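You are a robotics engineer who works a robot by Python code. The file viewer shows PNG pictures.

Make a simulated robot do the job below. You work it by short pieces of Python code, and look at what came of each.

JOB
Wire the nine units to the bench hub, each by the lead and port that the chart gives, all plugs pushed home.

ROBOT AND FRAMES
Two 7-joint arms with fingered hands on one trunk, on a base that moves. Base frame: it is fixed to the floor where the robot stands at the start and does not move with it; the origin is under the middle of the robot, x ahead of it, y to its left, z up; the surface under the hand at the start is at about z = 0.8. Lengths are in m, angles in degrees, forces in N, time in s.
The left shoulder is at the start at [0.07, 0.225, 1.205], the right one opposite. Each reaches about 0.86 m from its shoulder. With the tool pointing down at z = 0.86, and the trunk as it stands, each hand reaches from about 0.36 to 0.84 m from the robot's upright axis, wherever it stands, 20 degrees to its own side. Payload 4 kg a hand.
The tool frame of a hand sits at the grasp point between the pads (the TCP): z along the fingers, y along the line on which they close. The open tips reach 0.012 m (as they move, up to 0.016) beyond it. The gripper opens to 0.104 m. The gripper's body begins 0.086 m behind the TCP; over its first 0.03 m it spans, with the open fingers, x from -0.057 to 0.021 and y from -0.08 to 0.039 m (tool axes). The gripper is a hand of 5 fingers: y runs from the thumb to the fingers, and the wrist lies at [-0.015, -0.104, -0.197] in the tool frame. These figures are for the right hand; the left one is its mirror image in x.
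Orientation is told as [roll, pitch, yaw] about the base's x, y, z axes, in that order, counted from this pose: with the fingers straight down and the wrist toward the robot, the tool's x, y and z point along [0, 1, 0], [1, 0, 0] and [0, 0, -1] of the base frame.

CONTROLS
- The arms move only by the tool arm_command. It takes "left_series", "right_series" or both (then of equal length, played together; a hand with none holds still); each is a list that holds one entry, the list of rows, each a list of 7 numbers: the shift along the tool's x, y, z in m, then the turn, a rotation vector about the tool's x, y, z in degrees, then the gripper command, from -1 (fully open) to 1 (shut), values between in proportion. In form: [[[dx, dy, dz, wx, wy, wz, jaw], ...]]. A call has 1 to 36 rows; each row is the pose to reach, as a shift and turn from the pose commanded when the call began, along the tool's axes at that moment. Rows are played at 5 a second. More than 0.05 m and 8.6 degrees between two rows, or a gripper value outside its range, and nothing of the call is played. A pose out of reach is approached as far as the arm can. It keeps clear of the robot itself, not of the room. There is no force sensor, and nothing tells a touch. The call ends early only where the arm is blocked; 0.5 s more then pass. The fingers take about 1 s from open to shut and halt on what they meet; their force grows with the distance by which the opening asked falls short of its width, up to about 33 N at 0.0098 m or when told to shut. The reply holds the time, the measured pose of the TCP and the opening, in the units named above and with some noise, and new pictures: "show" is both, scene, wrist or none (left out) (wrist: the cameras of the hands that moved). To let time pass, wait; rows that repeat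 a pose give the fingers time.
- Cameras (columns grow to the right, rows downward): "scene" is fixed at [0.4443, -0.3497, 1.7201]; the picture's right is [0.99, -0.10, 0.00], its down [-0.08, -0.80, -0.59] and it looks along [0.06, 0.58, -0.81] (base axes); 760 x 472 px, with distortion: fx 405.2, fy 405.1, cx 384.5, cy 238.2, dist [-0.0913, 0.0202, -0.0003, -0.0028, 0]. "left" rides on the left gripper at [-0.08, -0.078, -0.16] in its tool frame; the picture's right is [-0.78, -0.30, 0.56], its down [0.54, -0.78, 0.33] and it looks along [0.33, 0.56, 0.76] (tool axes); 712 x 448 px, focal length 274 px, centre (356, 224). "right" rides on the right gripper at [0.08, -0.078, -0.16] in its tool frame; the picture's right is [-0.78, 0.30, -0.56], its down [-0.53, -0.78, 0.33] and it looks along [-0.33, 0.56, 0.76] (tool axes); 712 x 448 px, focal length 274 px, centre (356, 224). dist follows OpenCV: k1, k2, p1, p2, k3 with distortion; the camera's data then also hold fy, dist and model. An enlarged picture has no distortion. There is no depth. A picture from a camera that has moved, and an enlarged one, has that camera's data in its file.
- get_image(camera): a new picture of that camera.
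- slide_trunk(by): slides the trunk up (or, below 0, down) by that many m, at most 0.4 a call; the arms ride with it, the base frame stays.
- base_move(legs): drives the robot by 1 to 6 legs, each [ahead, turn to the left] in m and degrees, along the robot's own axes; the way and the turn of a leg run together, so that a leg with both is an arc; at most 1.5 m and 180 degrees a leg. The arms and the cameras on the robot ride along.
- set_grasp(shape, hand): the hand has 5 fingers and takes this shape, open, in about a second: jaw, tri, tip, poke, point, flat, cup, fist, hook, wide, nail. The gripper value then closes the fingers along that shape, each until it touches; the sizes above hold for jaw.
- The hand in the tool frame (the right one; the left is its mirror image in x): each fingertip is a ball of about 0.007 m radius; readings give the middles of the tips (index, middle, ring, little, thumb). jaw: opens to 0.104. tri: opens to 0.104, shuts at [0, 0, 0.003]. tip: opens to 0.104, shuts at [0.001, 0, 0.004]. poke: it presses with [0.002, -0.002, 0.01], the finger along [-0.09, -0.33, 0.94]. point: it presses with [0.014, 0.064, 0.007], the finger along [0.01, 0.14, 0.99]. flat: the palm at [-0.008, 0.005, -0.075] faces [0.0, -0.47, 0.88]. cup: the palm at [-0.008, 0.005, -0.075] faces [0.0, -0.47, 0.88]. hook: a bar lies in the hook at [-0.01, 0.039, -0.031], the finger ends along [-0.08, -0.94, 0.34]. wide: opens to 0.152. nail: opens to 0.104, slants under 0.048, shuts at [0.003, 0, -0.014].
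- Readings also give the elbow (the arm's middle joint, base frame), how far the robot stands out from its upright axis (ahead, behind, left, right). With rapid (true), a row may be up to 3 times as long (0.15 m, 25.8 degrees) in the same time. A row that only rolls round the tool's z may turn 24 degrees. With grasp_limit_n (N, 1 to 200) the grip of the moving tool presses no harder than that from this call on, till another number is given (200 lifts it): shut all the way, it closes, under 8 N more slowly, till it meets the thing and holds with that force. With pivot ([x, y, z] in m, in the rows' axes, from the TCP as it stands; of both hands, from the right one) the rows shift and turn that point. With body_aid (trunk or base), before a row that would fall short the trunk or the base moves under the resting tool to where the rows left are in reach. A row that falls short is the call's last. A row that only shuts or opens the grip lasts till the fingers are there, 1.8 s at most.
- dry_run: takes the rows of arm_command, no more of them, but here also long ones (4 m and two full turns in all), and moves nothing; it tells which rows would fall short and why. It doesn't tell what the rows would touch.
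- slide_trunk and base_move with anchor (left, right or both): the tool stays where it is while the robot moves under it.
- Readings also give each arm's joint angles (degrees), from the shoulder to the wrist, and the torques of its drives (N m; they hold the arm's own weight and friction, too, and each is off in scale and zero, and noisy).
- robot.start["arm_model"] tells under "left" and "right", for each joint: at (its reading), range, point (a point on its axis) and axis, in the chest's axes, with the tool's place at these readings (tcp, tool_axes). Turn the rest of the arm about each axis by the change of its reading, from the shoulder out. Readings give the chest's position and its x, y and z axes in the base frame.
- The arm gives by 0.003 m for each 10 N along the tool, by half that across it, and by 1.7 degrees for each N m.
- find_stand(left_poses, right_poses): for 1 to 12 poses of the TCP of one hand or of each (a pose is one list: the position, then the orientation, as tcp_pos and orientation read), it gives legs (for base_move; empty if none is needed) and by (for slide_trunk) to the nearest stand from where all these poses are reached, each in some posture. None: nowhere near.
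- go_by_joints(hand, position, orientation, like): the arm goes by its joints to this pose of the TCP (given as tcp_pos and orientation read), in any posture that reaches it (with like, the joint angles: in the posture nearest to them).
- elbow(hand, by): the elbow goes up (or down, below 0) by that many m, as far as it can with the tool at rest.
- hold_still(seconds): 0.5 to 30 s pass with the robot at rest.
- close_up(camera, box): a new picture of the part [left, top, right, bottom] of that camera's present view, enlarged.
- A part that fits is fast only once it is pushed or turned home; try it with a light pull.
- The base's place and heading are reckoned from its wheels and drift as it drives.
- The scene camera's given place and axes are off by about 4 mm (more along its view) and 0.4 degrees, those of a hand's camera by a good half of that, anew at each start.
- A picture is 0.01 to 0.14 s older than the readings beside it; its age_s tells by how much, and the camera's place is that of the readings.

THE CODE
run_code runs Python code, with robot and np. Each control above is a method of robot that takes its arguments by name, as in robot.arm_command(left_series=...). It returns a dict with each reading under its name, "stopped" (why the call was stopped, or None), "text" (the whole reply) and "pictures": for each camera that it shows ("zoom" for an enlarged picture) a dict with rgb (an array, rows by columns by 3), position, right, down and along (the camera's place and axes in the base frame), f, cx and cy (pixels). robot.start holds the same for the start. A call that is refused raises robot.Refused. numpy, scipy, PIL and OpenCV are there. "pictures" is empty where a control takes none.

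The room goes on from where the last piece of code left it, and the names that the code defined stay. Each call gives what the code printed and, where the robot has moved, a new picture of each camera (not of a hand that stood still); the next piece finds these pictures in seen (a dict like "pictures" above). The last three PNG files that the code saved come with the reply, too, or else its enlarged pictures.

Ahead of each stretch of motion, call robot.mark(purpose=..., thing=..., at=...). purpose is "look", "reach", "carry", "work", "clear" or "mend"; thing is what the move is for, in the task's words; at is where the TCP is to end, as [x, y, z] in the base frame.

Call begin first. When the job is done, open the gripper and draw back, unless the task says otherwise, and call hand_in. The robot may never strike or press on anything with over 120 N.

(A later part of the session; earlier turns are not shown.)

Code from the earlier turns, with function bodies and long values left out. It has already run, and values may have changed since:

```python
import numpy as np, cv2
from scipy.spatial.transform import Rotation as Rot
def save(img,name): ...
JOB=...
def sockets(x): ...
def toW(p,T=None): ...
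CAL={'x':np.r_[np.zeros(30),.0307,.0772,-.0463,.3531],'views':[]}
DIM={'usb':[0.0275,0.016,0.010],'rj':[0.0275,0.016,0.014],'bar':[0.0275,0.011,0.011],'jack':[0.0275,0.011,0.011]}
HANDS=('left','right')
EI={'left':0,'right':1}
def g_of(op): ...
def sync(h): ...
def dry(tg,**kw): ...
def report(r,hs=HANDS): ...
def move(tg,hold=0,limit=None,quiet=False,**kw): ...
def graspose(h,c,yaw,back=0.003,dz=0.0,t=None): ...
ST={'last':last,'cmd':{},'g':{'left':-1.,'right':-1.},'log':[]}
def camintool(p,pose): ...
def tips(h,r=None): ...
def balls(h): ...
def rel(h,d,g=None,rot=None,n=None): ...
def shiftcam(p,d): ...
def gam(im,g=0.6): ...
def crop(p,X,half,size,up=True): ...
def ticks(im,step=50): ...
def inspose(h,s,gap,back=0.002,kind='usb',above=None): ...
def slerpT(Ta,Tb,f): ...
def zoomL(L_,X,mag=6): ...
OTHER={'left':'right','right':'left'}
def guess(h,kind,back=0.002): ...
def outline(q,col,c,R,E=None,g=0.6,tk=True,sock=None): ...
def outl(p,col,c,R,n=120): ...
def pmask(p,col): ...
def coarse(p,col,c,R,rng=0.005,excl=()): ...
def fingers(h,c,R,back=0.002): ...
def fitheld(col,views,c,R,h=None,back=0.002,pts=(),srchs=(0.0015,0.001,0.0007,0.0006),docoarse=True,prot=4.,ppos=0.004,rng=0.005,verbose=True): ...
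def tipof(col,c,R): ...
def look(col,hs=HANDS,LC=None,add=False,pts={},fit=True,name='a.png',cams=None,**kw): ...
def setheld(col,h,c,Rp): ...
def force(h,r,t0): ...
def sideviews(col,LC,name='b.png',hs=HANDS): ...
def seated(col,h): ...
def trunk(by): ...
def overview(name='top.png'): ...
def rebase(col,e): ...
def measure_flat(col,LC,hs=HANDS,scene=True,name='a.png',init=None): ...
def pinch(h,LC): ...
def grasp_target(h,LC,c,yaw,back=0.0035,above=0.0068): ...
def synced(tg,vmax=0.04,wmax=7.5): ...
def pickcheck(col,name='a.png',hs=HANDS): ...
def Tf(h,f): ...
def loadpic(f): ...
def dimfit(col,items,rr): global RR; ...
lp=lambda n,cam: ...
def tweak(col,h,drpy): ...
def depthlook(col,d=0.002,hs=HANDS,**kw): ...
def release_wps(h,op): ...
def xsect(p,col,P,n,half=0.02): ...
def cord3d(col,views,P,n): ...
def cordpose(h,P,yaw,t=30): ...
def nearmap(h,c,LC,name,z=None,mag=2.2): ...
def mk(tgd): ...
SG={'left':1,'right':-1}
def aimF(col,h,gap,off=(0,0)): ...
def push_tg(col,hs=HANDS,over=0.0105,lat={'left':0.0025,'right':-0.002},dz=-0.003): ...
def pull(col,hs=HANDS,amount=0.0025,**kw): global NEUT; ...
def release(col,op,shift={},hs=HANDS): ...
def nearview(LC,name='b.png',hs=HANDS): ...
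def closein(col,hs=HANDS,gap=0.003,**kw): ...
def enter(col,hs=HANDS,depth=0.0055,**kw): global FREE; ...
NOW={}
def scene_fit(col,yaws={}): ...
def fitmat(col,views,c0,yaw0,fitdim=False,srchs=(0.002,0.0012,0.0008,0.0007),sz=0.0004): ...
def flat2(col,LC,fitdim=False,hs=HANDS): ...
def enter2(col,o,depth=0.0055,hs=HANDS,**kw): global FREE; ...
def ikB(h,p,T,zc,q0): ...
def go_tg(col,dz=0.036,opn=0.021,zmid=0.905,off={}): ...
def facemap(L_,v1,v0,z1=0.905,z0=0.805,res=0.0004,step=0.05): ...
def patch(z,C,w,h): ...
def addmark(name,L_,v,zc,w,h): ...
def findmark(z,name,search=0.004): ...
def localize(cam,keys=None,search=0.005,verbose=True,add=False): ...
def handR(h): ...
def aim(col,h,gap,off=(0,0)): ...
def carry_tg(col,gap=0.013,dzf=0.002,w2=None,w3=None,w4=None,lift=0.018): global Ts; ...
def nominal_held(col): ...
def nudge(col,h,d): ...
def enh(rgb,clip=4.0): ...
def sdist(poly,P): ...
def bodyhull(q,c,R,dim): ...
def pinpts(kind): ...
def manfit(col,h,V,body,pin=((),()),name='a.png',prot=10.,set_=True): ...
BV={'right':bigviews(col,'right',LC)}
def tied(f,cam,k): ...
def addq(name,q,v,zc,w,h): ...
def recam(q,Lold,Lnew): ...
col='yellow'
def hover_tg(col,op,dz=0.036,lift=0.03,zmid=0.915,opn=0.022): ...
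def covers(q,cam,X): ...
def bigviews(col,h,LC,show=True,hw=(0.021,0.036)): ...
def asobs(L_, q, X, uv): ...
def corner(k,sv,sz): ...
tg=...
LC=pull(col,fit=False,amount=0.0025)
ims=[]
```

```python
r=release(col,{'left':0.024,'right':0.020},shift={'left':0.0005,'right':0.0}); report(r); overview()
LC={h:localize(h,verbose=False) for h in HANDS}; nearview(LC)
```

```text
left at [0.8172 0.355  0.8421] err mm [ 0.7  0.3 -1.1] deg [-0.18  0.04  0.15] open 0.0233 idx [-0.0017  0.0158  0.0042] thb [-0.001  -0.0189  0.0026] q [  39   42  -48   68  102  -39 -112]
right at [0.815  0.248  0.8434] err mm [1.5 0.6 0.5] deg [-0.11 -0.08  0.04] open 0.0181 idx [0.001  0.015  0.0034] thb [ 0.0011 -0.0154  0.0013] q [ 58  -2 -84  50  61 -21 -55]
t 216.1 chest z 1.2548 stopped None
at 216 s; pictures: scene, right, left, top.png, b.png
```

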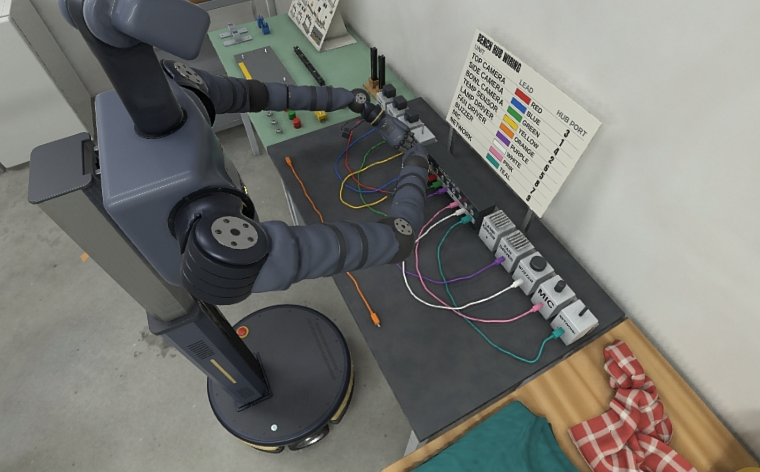

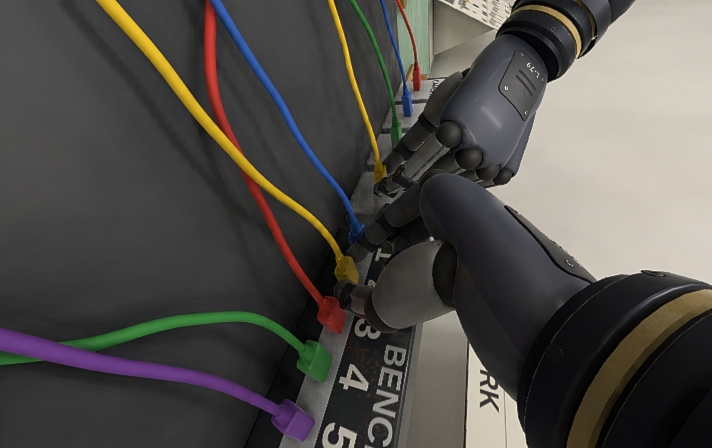

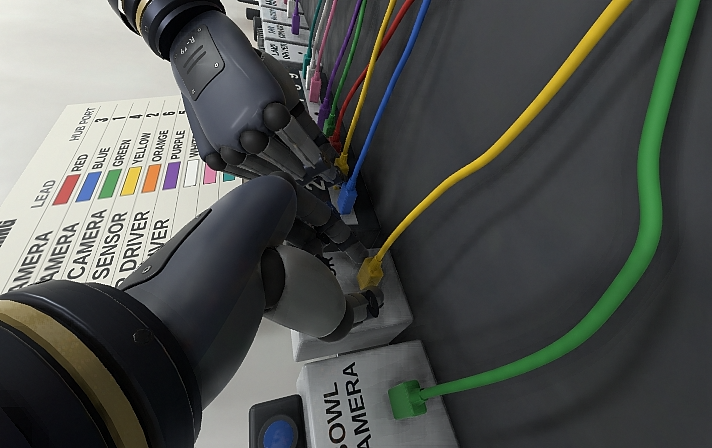

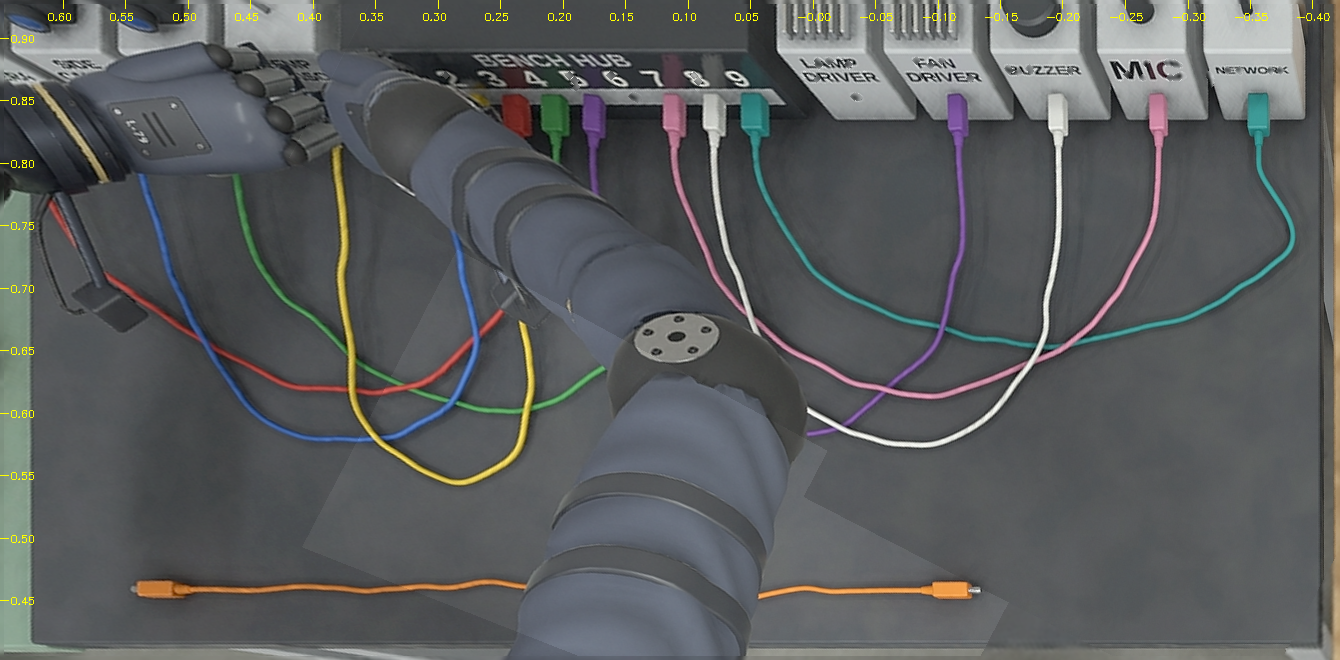

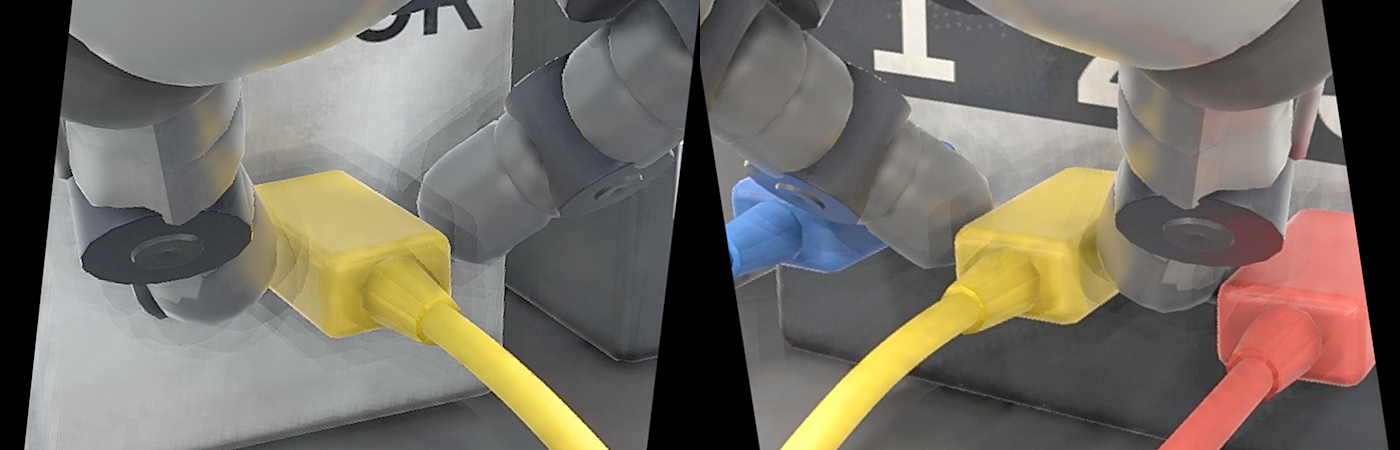

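```python
col='orange'; DIM_now=DIM['bar']
scene_fit(col)
ROLL={'left':0.,'right':0.}; BACK={'left':0.0075,'right':0.0045}
tg=hover_tg(col,{'left':0.024,'right':0.020},opn=0.022)
t2={h:tg[h]+[(*graspose(h,*NOW[col,h]),None)] for h in HANDS}
d=dry(t2)
rows={}
for h in HANDS:
    p0,T0=ST['cmd'][h]; pg,Tg=graspose(h,*NOW[col,h]); pf,Tf_=inspose(h,JOB[col][EI[h]],0.013,back=BACK[h],kind='bar'); ph,_=inspose(h,JOB[col][EI[h]],-0.022,back=BACK[h],kind='bar')
    W=[w[:2] for w in t2[h]]+[(pg*0.55+pf*0.45+[0,0,0.07],slerpT(Tg,Tf_,0.3)),(pf+[-0.03,0,0.05],slerpT(Tg,Tf_,0.85)),(pf,Tf_),(ph,Tf_)]
    rows[h+'_series']=[[[float(a) for a in np.r_[T0.T@(toW(p)-p0),np.degrees(Rot.from_matrix(T0.T@toW(p,T)[1]).as_rotvec()),g_of(0.016)]] for p,T in W]]
print(robot.dry_run(**rows)['text'])
```

```text
left [0.4587 0.5185 0.8106] 89.8 [46] was [0.4582 0.5197 0.8106] 90.12916201037861
right [ 0.458  -0.1123  0.8106] -89.9 [60] was [ 0.4569 -0.1124  0.8106] -89.95865835867475
20 rows; every row is in reach
left fingertips at the last pose, as now bent (base frame): [[0.257, 0.66, 0.805], [0.252, 0.622, 0.858], [0.248, 0.628, 0.875], [0.244, 0.633, 0.886], [0.224, 0.648, 0.808]]
right fingertips at the last pose, as now bent (base frame): [[0.484, 0.079, 0.806], [0.455, 0.103, 0.856], [0.455, 0.095, 0.873], [0.456, 0.09, 0.886], [0.455, 0.068, 0.808]]
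every row is in reach
left fingertips at the last pose, as now bent (base frame): [[0.733, 0.41, 0.831], [0.695, 0.414, 0.883], [0.701, 0.419, 0.901], [0.706, 0.423, 0.912], [0.721, 0.443, 0.833]]
right fingertips at the last pose, as now bent (base frame): [[0.788, 0.28, 0.832], [0.764, 0.252, 0.882], [0.772, 0.251, 0.899], [0.777, 0.252, 0.911], [0.799, 0.251, 0.834]]
at 216 s; pictures: scene, a.png
```

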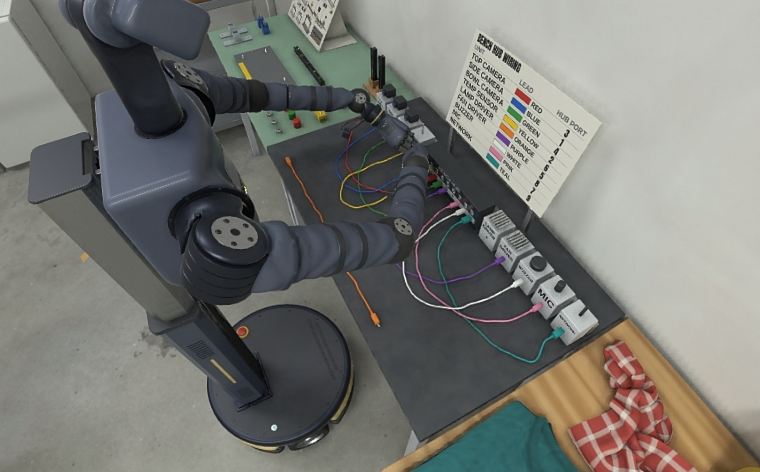

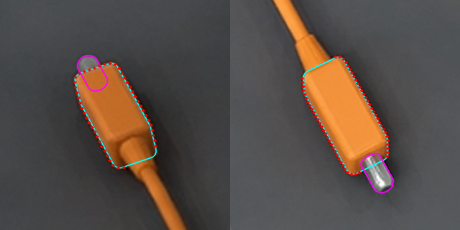

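```python
robot.mark(purpose='reach',thing='orange lead plugs',at=list(toW(graspose('right',*NOW[col,'right'])[0])))
r=move(tg,hold=1)
LC={h:localize(h,add=True,search=0.006) for h in HANDS}
FL=flat2(col,LC,False)
```

```text
left at [0.46   0.5095 0.8501] err mm [ 1.3 -0.6  0.2] deg [0.07 0.2  0.05] open 0.0213 idx [-0.0008  0.0183  0.0031] thb [ 0.0002 -0.0183  0.0027] q [-37  50 -13 134 -27 -79  37]
right at [ 0.4564 -0.1061  0.85  ] err mm [-1.6  0.7  0.1] deg [-0.13  0.1   0.22] open 0.0215 idx [0.0006 0.0176 0.0043] thb [-0.0002 -0.0194  0.0025] q [ -12   23  -50  129  -50 -102   26]
t 220.4 chest z 1.2544 stopped None
left 
   marks 
right lamp(1.5,-0.0) 
   marks lamp11(1.2,0.0) fan00(1.4,-0.0) fan01(1.4,0.0) fan10(1.4,0.0) fan11(1.4,0.0) buz00(1.5,0.0) buz01(1.6,0.1) micM0(1.8,0.1) micM1(1.8,0.1) micC(1.9,0.1) 
   corr mm [0.1 0.2 0.1] deg [-0.11 -0.02  0.05] rms 0.35 max 1.25
left [0.4581 0.5206 0.8102] 89.8 [0.028  0.0118 0.0118] vs scene [-0.7  2.  -0.4] rms 0.48
right [ 0.4576 -0.1098  0.8103] -89.9 [0.028  0.0118 0.0118] vs scene [-0.4  2.5 -0.3] rms 0.39
at 220 s; pictures: scene, right, left, a.png
```

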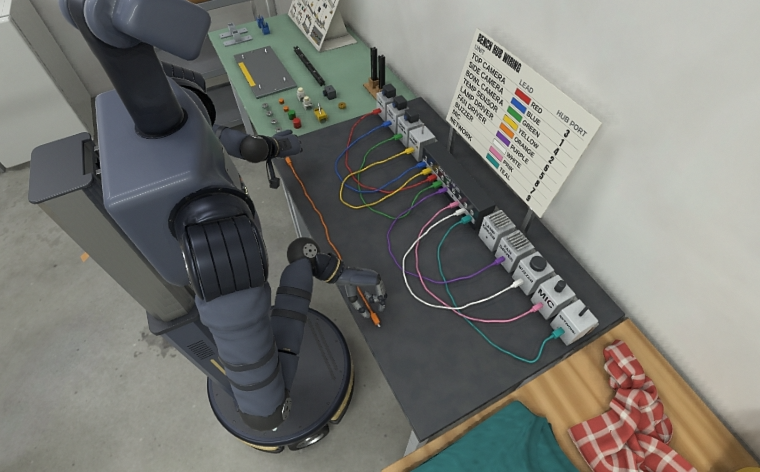

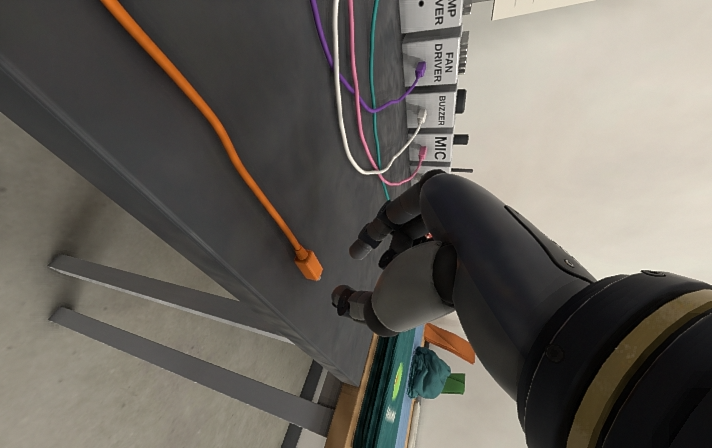

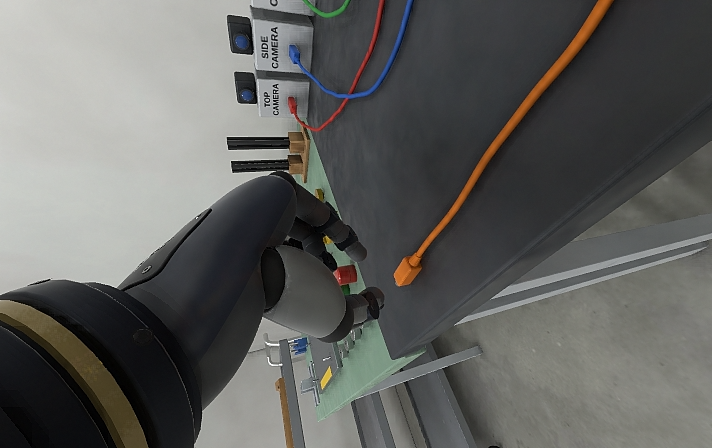

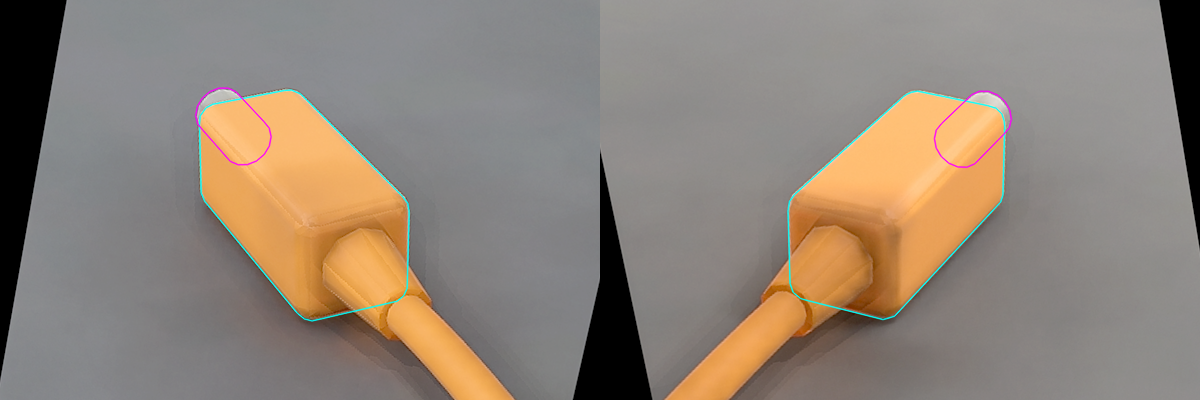

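```python
FL={'left':(np.array([0.4583,0.5194,0.8106]),89.8),'right':(np.array([0.4577,-0.1106,0.8106]),-89.9)}
bk={'left':0.0062,'right':0.0035}
GT={h:grasp_target(h,LC,*FL[h],back=bk[h],above=0.0073) for h in HANDS}
GN={h:graspose(h,*FL[h],back=bk[h]+0.001,dz=0.0012) for h in HANDS}
for h in HANDS: print(h,GT[h][0].round(4),GN[h][0].round(4))
tg={}
for h in HANDS:
    p=(GT[h][0]+GN[h][0])/2; tg[h]=[(p+[0,0,0.014],GT[h][1],g_of(0.022)),(p,GT[h][1],g_of(0.022),2)]
d=dry(tg,vmax=0.015)
if 'every row is in reach' in d['text']:
    r=move(tg,vmax=0.015,hold=1)
    LC={h:localize(h,add=True,search=0.006,verbose=False) for h in HANDS}
    for h in HANDS:
        z=zoomL(LC[h],FL[h][0],6); f=fitmat(col,[z],FL[h][0],FL[h][1],False,srchs=(0.002,0.0012,0.0008),sz=0.001)
        print(h,'pinch',pinch(h,LC).round(4),'plug',FL[h][0].round(4),f[0].round(4),f[1],f[4])
    nearview(LC)
```

```text
left [0.457  0.5077 0.8156] [0.4583 0.5102 0.8151]
right [ 0.4585 -0.1061  0.8166] [ 0.4577 -0.1041  0.8151]
4 rows; every row is in reach
left fingertips at the last pose, as now bent (base frame): [[0.259, 0.658, 0.808], [0.248, 0.624, 0.852], [0.243, 0.629, 0.869], [0.241, 0.633, 0.88], [0.224, 0.644, 0.809]]
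right fingertips at the last pose, as now bent (base frame): [[0.486, 0.082, 0.809], [0.455, 0.099, 0.853], [0.455, 0.092, 0.87], [0.455, 0.088, 0.882], [0.451, 0.069, 0.809]]
left at [0.4582 0.5099 0.8151] err mm [ 0.6  1.  -0.3] deg [ 0.07  0.3  -0.14] open 0.0213 idx [-0.0008  0.0183  0.0031] thb [ 0.0002 -0.0183  0.0027] q [-36  47 -16 128 -31 -75  39]
right at [ 0.4566 -0.1037  0.8153] err mm [-1.5  1.4 -0.5] deg [-0.13  0.3   0.26] open 0.0215 idx [0.0006 0.0176 0.0043] thb [-0.0002 -0.0194  0.0025] q [-13  23 -50 123 -50 -98  30]
t 221.6 chest z 1.2544 stopped None
left pinch [0.4585 0.5146 0.8104] plug [0.4583 0.5194 0.8106] [0.4584 0.5211 0.8087] 90.04756549329231 1.544053465725064
right pinch [ 0.4571 -0.1058  0.812 ] plug [ 0.4577 -0.1106  0.8106] [ 0.4577 -0.1097  0.8101] -89.60825631455863 1.2991816152646467
at 222 s; pictures: scene, right, left, b.png
```

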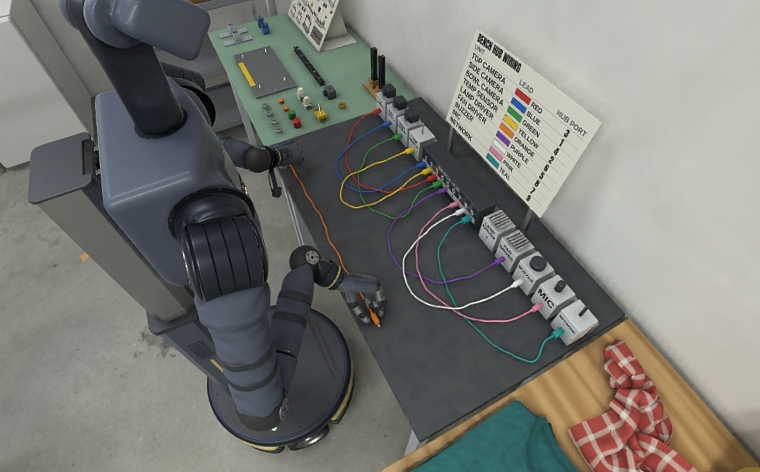

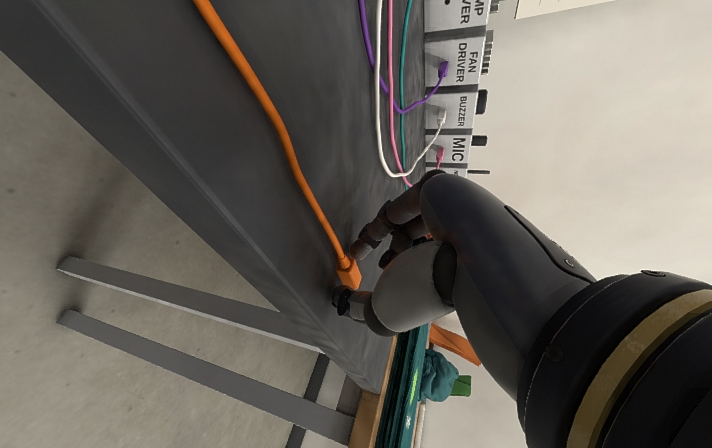

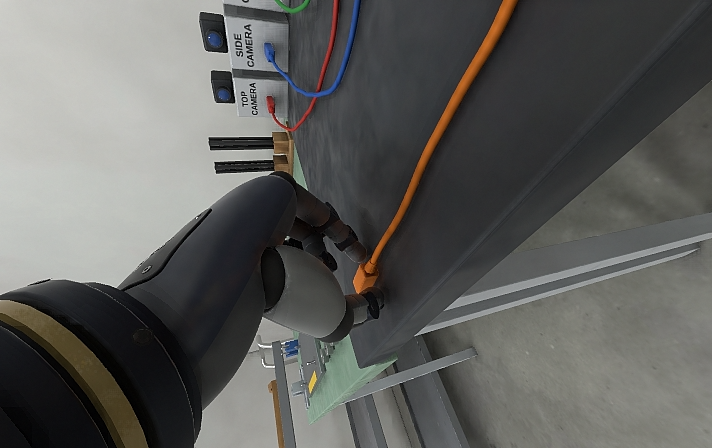

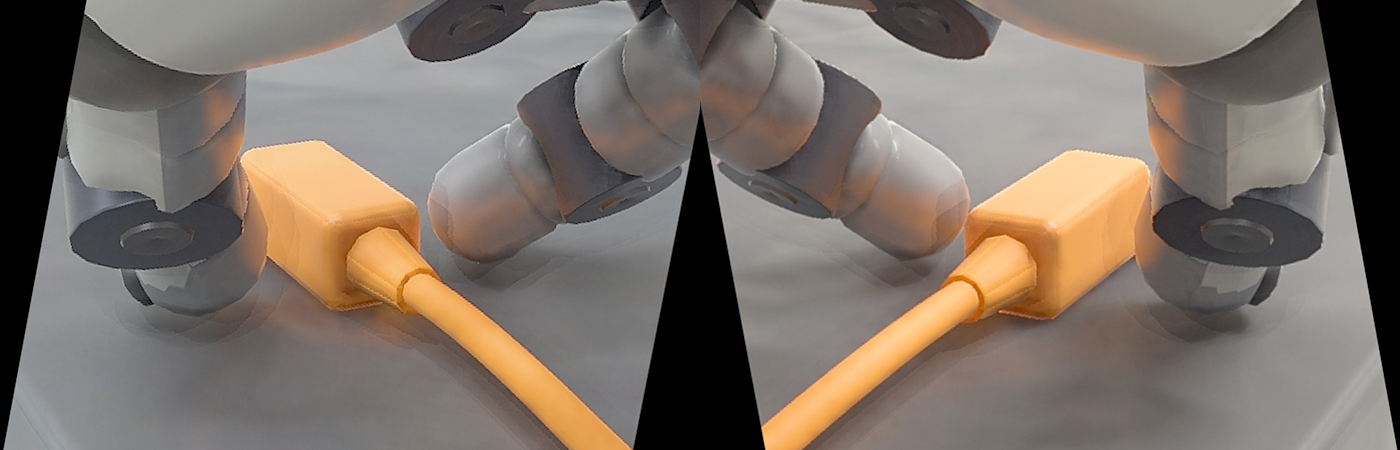

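```python
d={'left':[0.0009,0.0003,-0.0001],'right':[0.0007,-0.0005,-0.0002]}
r=move({h:[rel(h,d[h],g_of(0.0155),n=1),rel(h,d[h],1.,n=1)] for h in HANDS},hold=2,limit=21,ease=False)
pickcheck(col)
tg=carry_tg(col,dzf=0.003,w4={'left':[-0.006,0.002,0.028],'right':[-0.006,0,0.028]},w3={'left':[0.755,0.20,0.892],'right':[0.757,-0.062,0.892]})
for h in HANDS: print(h,[w[0].round(3) for w in tg[h]])
d=dry(tg,vmax=0.036,wmax=7,hold=2)
```

```text
left at [0.4601 0.5095 0.8143] err mm [ 1.6  0.3 -1. ] deg [-0.03  0.2  -0.14] open 0.0137 idx [0.0001 0.0101 0.0034] thb [ 0.0001 -0.0118  0.0008] q [-36  47 -16 128 -31 -75  39]
right at [ 0.4582 -0.1055  0.8153] err mm [-0.6  0.  -0.3] deg [-0.13 -0.1  -0.24] open 0.0135 idx [0.0011 0.0085 0.0014] thb [ 0.0002 -0.0109  0.0021] q [-13  22 -50 123 -50 -98  30]
t 223.3 chest z 1.2544 stopped None
left [array([0.46 , 0.507, 0.833]), array([0.608, 0.446, 0.895]), array([0.755, 0.2  , 0.892]), array([0.784, 0.125, 0.87 ]), array([0.79 , 0.123, 0.842])]
right [array([ 0.46 , -0.104,  0.834]), array([ 0.609, -0.092,  0.895]), array([ 0.757, -0.062,  0.892]), array([ 0.787, -0.049,  0.87 ]), array([ 0.793, -0.049,  0.842])]
24 rows; every row is in reach
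left fingertips at the last pose, as now bent (base frame): [[0.699, 0.403, 0.835], [0.662, 0.401, 0.887], [0.669, 0.407, 0.903], [0.674, 0.41, 0.915], [0.69, 0.422, 0.837]]
right fingertips at the last pose, as now bent (base frame): [[0.757, 0.261, 0.836], [0.731, 0.238, 0.887], [0.738, 0.238, 0.903], [0.744, 0.24, 0.915], [0.765, 0.243, 0.837]]
at 223 s; pictures: scene, right, left, a.png
```

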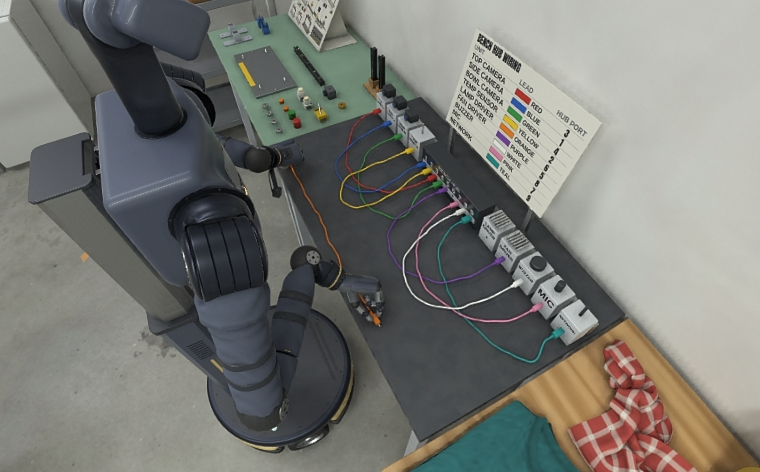

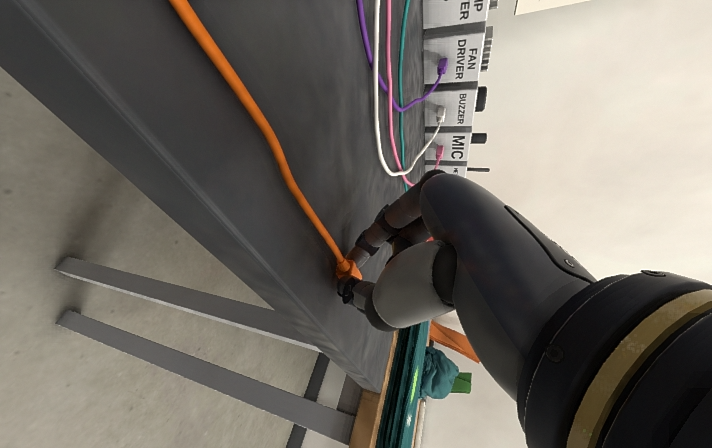

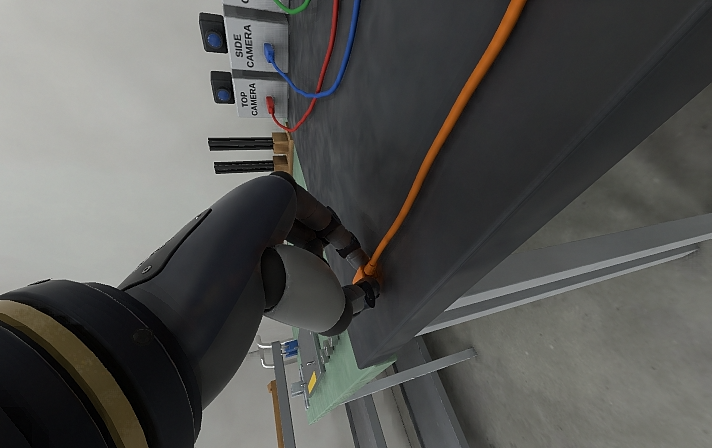

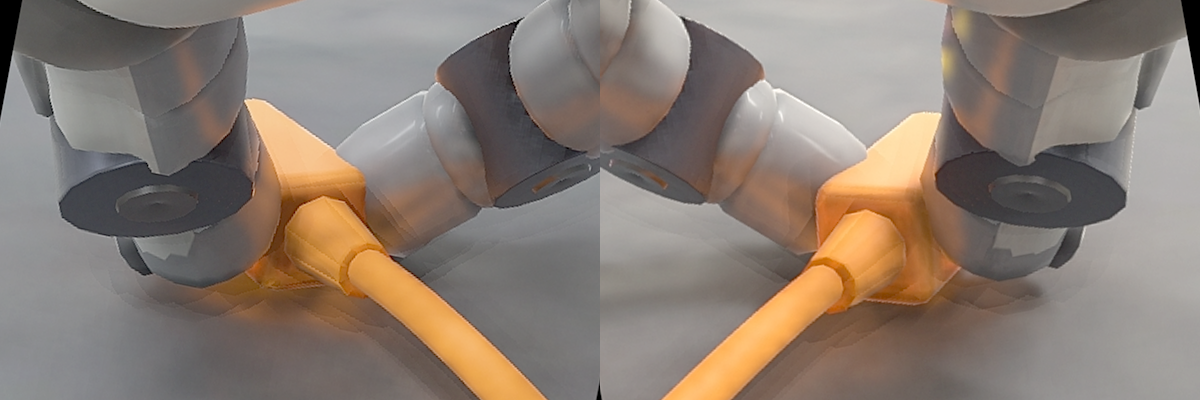

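```python
BACK={'left':0.009,'right':0.0045}
tg=carry_tg(col,dzf=0.0028,w4={'left':[-0.006,0.002,0.028],'right':[-0.006,0,0.028]},w3={'left':[0.755,0.20,0.892],'right':[0.757,-0.062,0.892]})
robot.mark(purpose='carry',thing='orange lead to hub port 6 and the lamp driver',at=list(toW(tg['right'][-1][0])))
r=move(tg,vmax=0.036,wmax=7,hold=2)
nominal_held(col); LC=look(col,add=True)
```

```text
left at [0.7898 0.1215 0.8419] err mm [ 1.  -1.7 -0.4] deg [-0.13 -0.1   0.06] open 0.0109 idx [-0.0017  0.0091  0.0033] thb [-0.0007 -0.0115  0.0014] q [ 44  24 -65  79  49 -31 -56]
right at [ 0.7934 -0.0479  0.8428] err mm [0.1 0.9 0.5] deg [-0.03  0.    0.06] open 0.0111 idx [0.0009 0.0101 0.0038] thb [ 0.0018 -0.0114  0.0018] q [ 45  39 -65  79  81 -27 -85]
t 228.5 chest z 1.2553 stopped None
left lamp(-0.0,-0.0) 
   marks d4(-0.3,0.0) d5(-0.3,-0.0) lamp01(-0.4,-0.1) lamp11(-0.4,-0.0) 
   corr mm [ 0.   0.1 -0.2] deg [-0.01  0.01 -0.03] rms 0.36 max 0.89
right h6(-0.9,0.5) 
   marks d5(-1.0,-0.2) d6(-0.9,-0.2) fan00(-0.8,-0.2) fan10(-0.8,-0.1) 
   corr mm [ 0.3 -0.4  0.4] deg [ 0.04  0.01 -0.03] rms 1.12 max 3.38
   edges [49, 55] inl 95 med 0.5
left h6 tip-socket mm [-12.6  -1.5  -0. ] roll,pitch,yaw [-0.3 -0.  -2.3] | vs nominal [ 7.4 -0.5 -2.8]
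   edges [56, 71] inl 130 med 0.19
right lamp tip-socket mm [-12.4  -0.4   0.3] roll,pitch,yaw [-0.6  0.4 -1.2] | vs nominal [ 3.1  0.  -2.3]
at 229 s; pictures: scene, right, left, a.png
```

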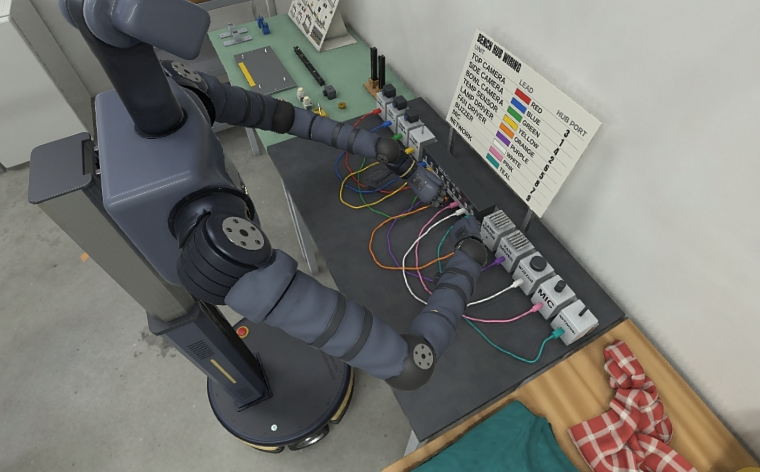

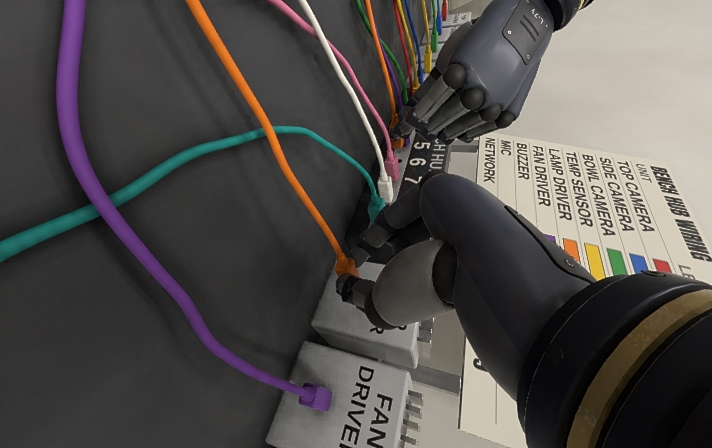

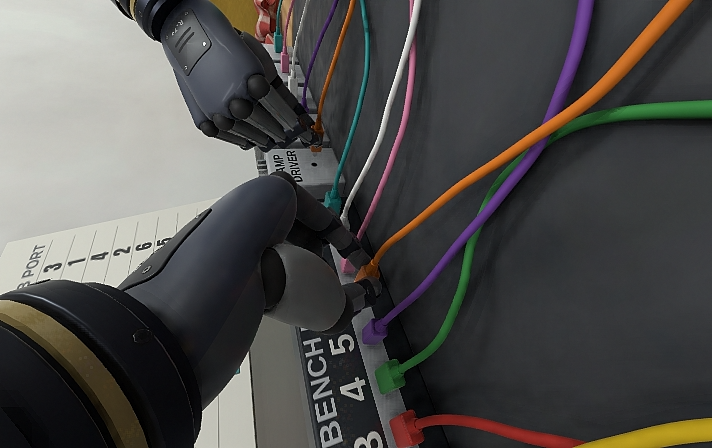

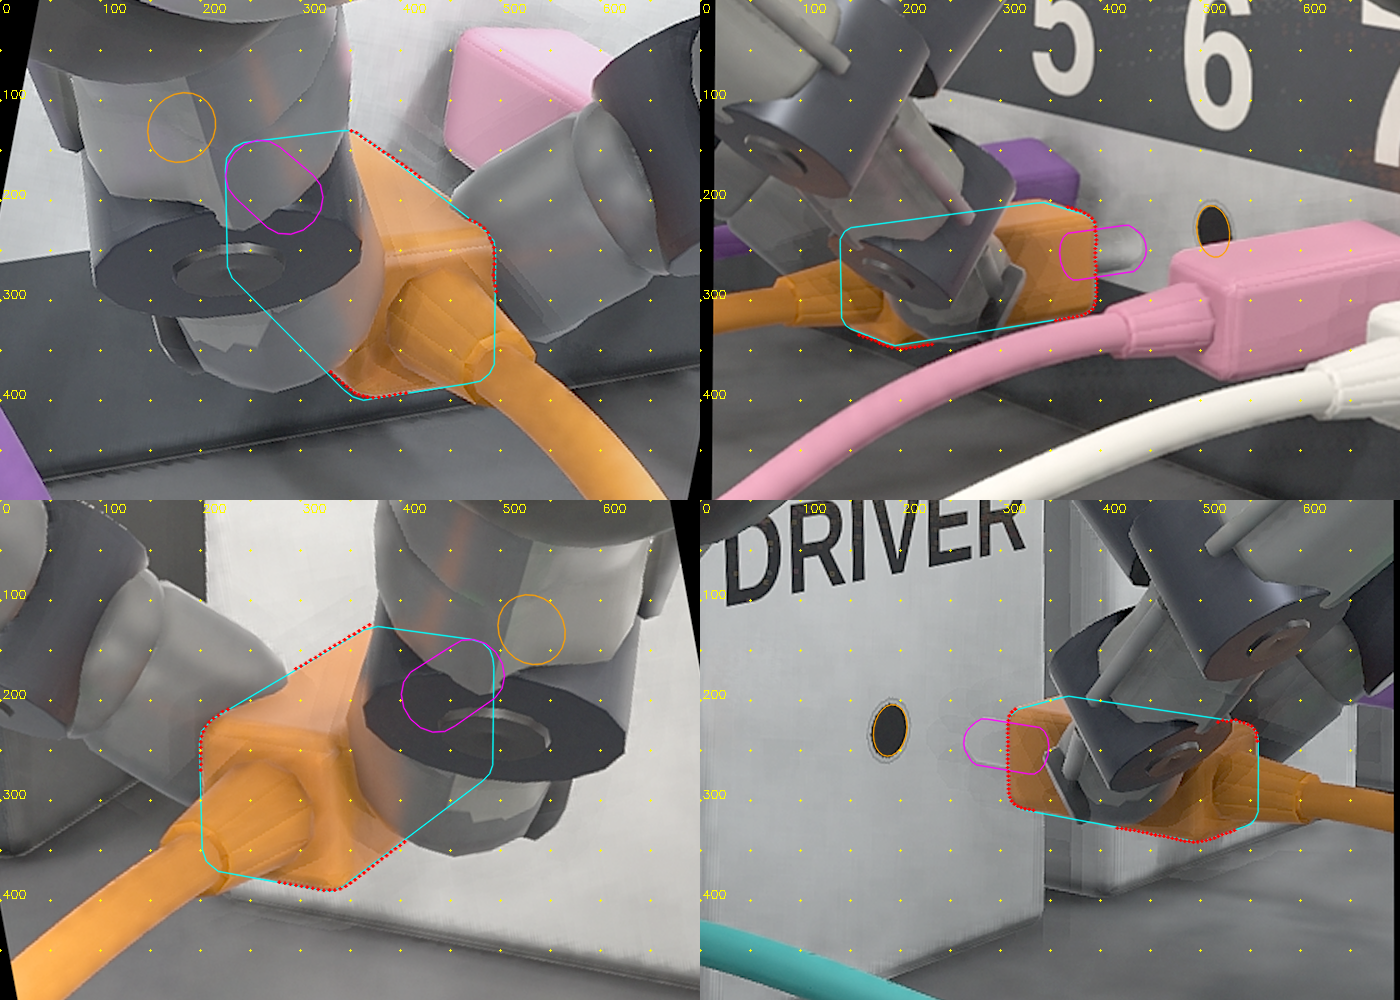

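```python
def loc2(): return {'left':localize('left',keys=['lamp'],search=0.006),'right':localize('right',keys=['lamp'],search=0.006)}
LC=loc2(); BV['left']=bigviews(col,'left',LC)
```

```text
left lamp(-0.0,-0.0) 
   marks d4(-0.3,0.0) d5(-0.3,-0.0) lamp01(-0.4,-0.1) lamp11(-0.4,-0.0) 
   corr mm [ 0.   0.1 -0.2] deg [-0.01  0.01 -0.03] rms 0.36 max 0.89
right 
   marks d5(-1.0,-0.2) d6(-0.9,-0.2) fan00(-0.8,-0.2) fan10(-0.8,-0.1) 
   corr mm [ 0.3 -0.4  0.3] deg [ 0.04  0.03 -0.01] rms 0.14 max 0.32
at 229 s; pictures: big0.png, big1.png
```

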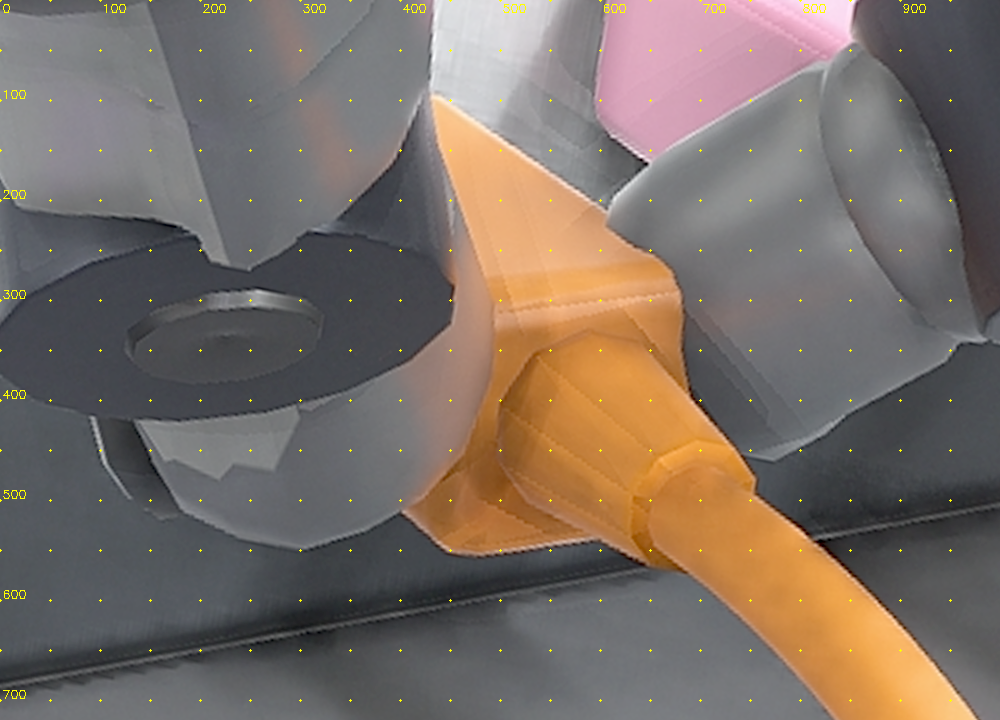

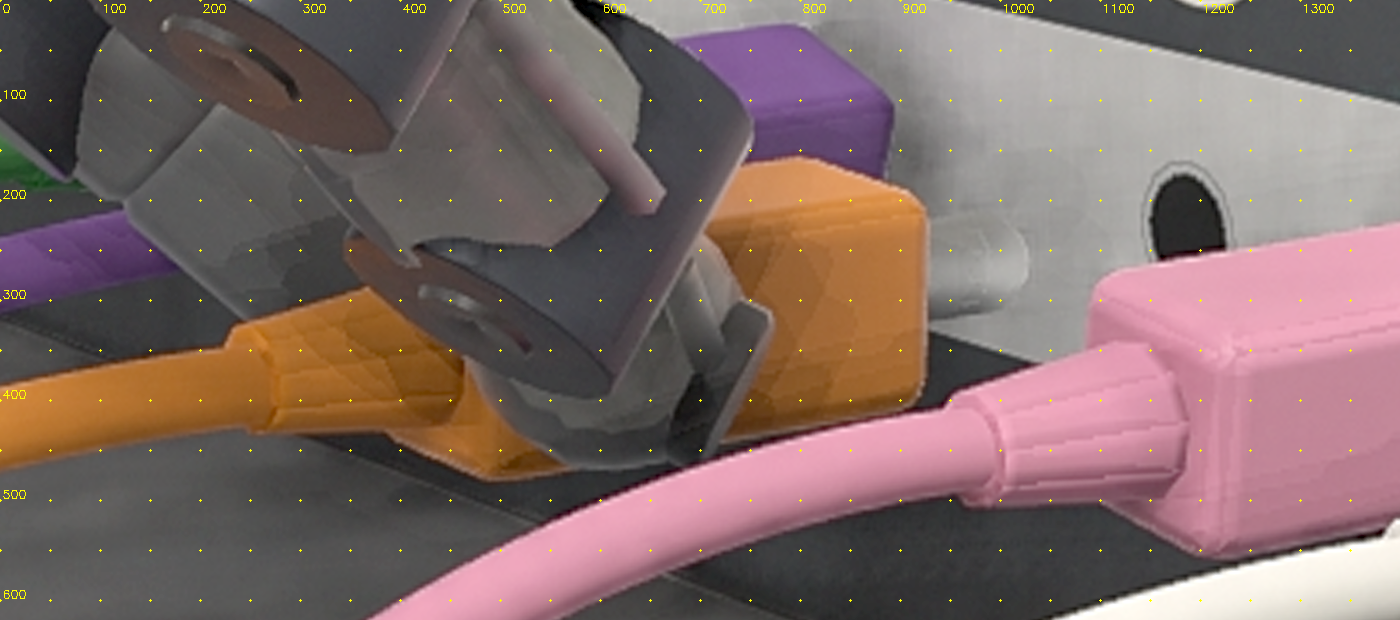

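```python
PL=[[(440,96),(490,130),(545,167),(600,205),(406,514),(435,541),(455,553),(490,555),(540,548),(590,541)],
 [(750,163),(790,156),(820,159),(865,174),(905,189),(925,210),(927,260),(926,340),(922,385),(905,408),(860,416),(740,441),(400,443),(445,463),(490,480),(530,477)]]
manfit(col,'left',BV['left'],PL,[[],[(940,318),(990,309),(1029,260)]],ring=((692,504),(253,378)),name='b.png')
LC=look(col,hs=('right',),LC=LC)
robot.mark(purpose='work',thing='orange plugs into their sockets',at=list(toW(aim(col,'right',-0.009)[0])))
r=move({h:[(*aim(col,h,0.003),None)] for h in HANDS},vmax=0.005,wmax=2.5,hold=2)
LC=loc2(); LC=look(col,hs=('right',),LC=LC); BV['left']=bigviews(col,'left',LC)
```

```text
res [-0.01  0.01  0.07  0.09  0.05  0.09  0.05  0.11  0.11  0.1   0.    0.05  0.07  0.1   0.05 -0.01 -0.01  0.05 -0.02  0.12  0.02  0.18  0.08  0.07 -0.01  0.07
 -0.04 -0.05 -0.06  0.    0.23 -0.02  0.2 ]
sd [0.06 0.06 0.03] [0.8 0.2 0.2]
left h6 tip-socket mm [-12.6  -0.6   0.4] roll,pitch,yaw [ 2.3 -0.6  0.1] | vs nominal [ 7.4 -0.6 -2.6]
   edges [55, 71] inl 129 med 0.25
right lamp tip-socket mm [-12.4  -0.5   0.3] roll,pitch,yaw [-0.3  0.4 -1.4] | vs nominal [ 3.1  0.1 -2.3]
left at [0.7988 0.1232 0.8423] err mm [ 0.4 -0.7  0.1] deg [ 0.17 -0.18  0.04] open 0.0109 idx [-0.0017  0.0091  0.0033] thb [-0.0007 -0.0115  0.0014] q [ 45  24 -65  77  52 -30 -59]
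right at [ 0.8026 -0.0487  0.8416] err mm [-0.   0.3 -0.1] deg [-0.22 -0.14  0.03] open 0.0111 idx [0.0009 0.0101 0.0038] thb [ 0.0018 -0.0114  0.0018] q [ 45  37 -64  76  86 -28 -92]
t 229.4 chest z 1.2553 stopped None
left lamp(-1.0,0.7) 
   marks d4(-0.4,0.7) d5(-0.3,0.7) lamp00(-1.6,0.8) lamp01(-1.7,0.7) lamp10(-1.6,0.7) 
   corr mm [0.3 0.2 0.7] deg [-0.08  0.11 -0.08] rms 0.65 max 1.74
right 
   marks d6(-1.3,-0.1) d7(-0.9,-0.4) fan00(-0.3,-0.1) fan10(-0.3,-0.1) 
   corr mm [ 0.1 -0.2 -0.4] deg [0.07 0.04 0.01] rms 0.41 max 0.79
   edges [56, 71] inl 126 med 0.29
right lamp tip-socket mm [-2.5  0.2 -1. ] roll,pitch,yaw [-1.2  0.3  0.4] | vs nominal [ 3.7  0.2 -3.2]
at 229 s; pictures: scene, right, left, a.png, big0.png, big1.png
```

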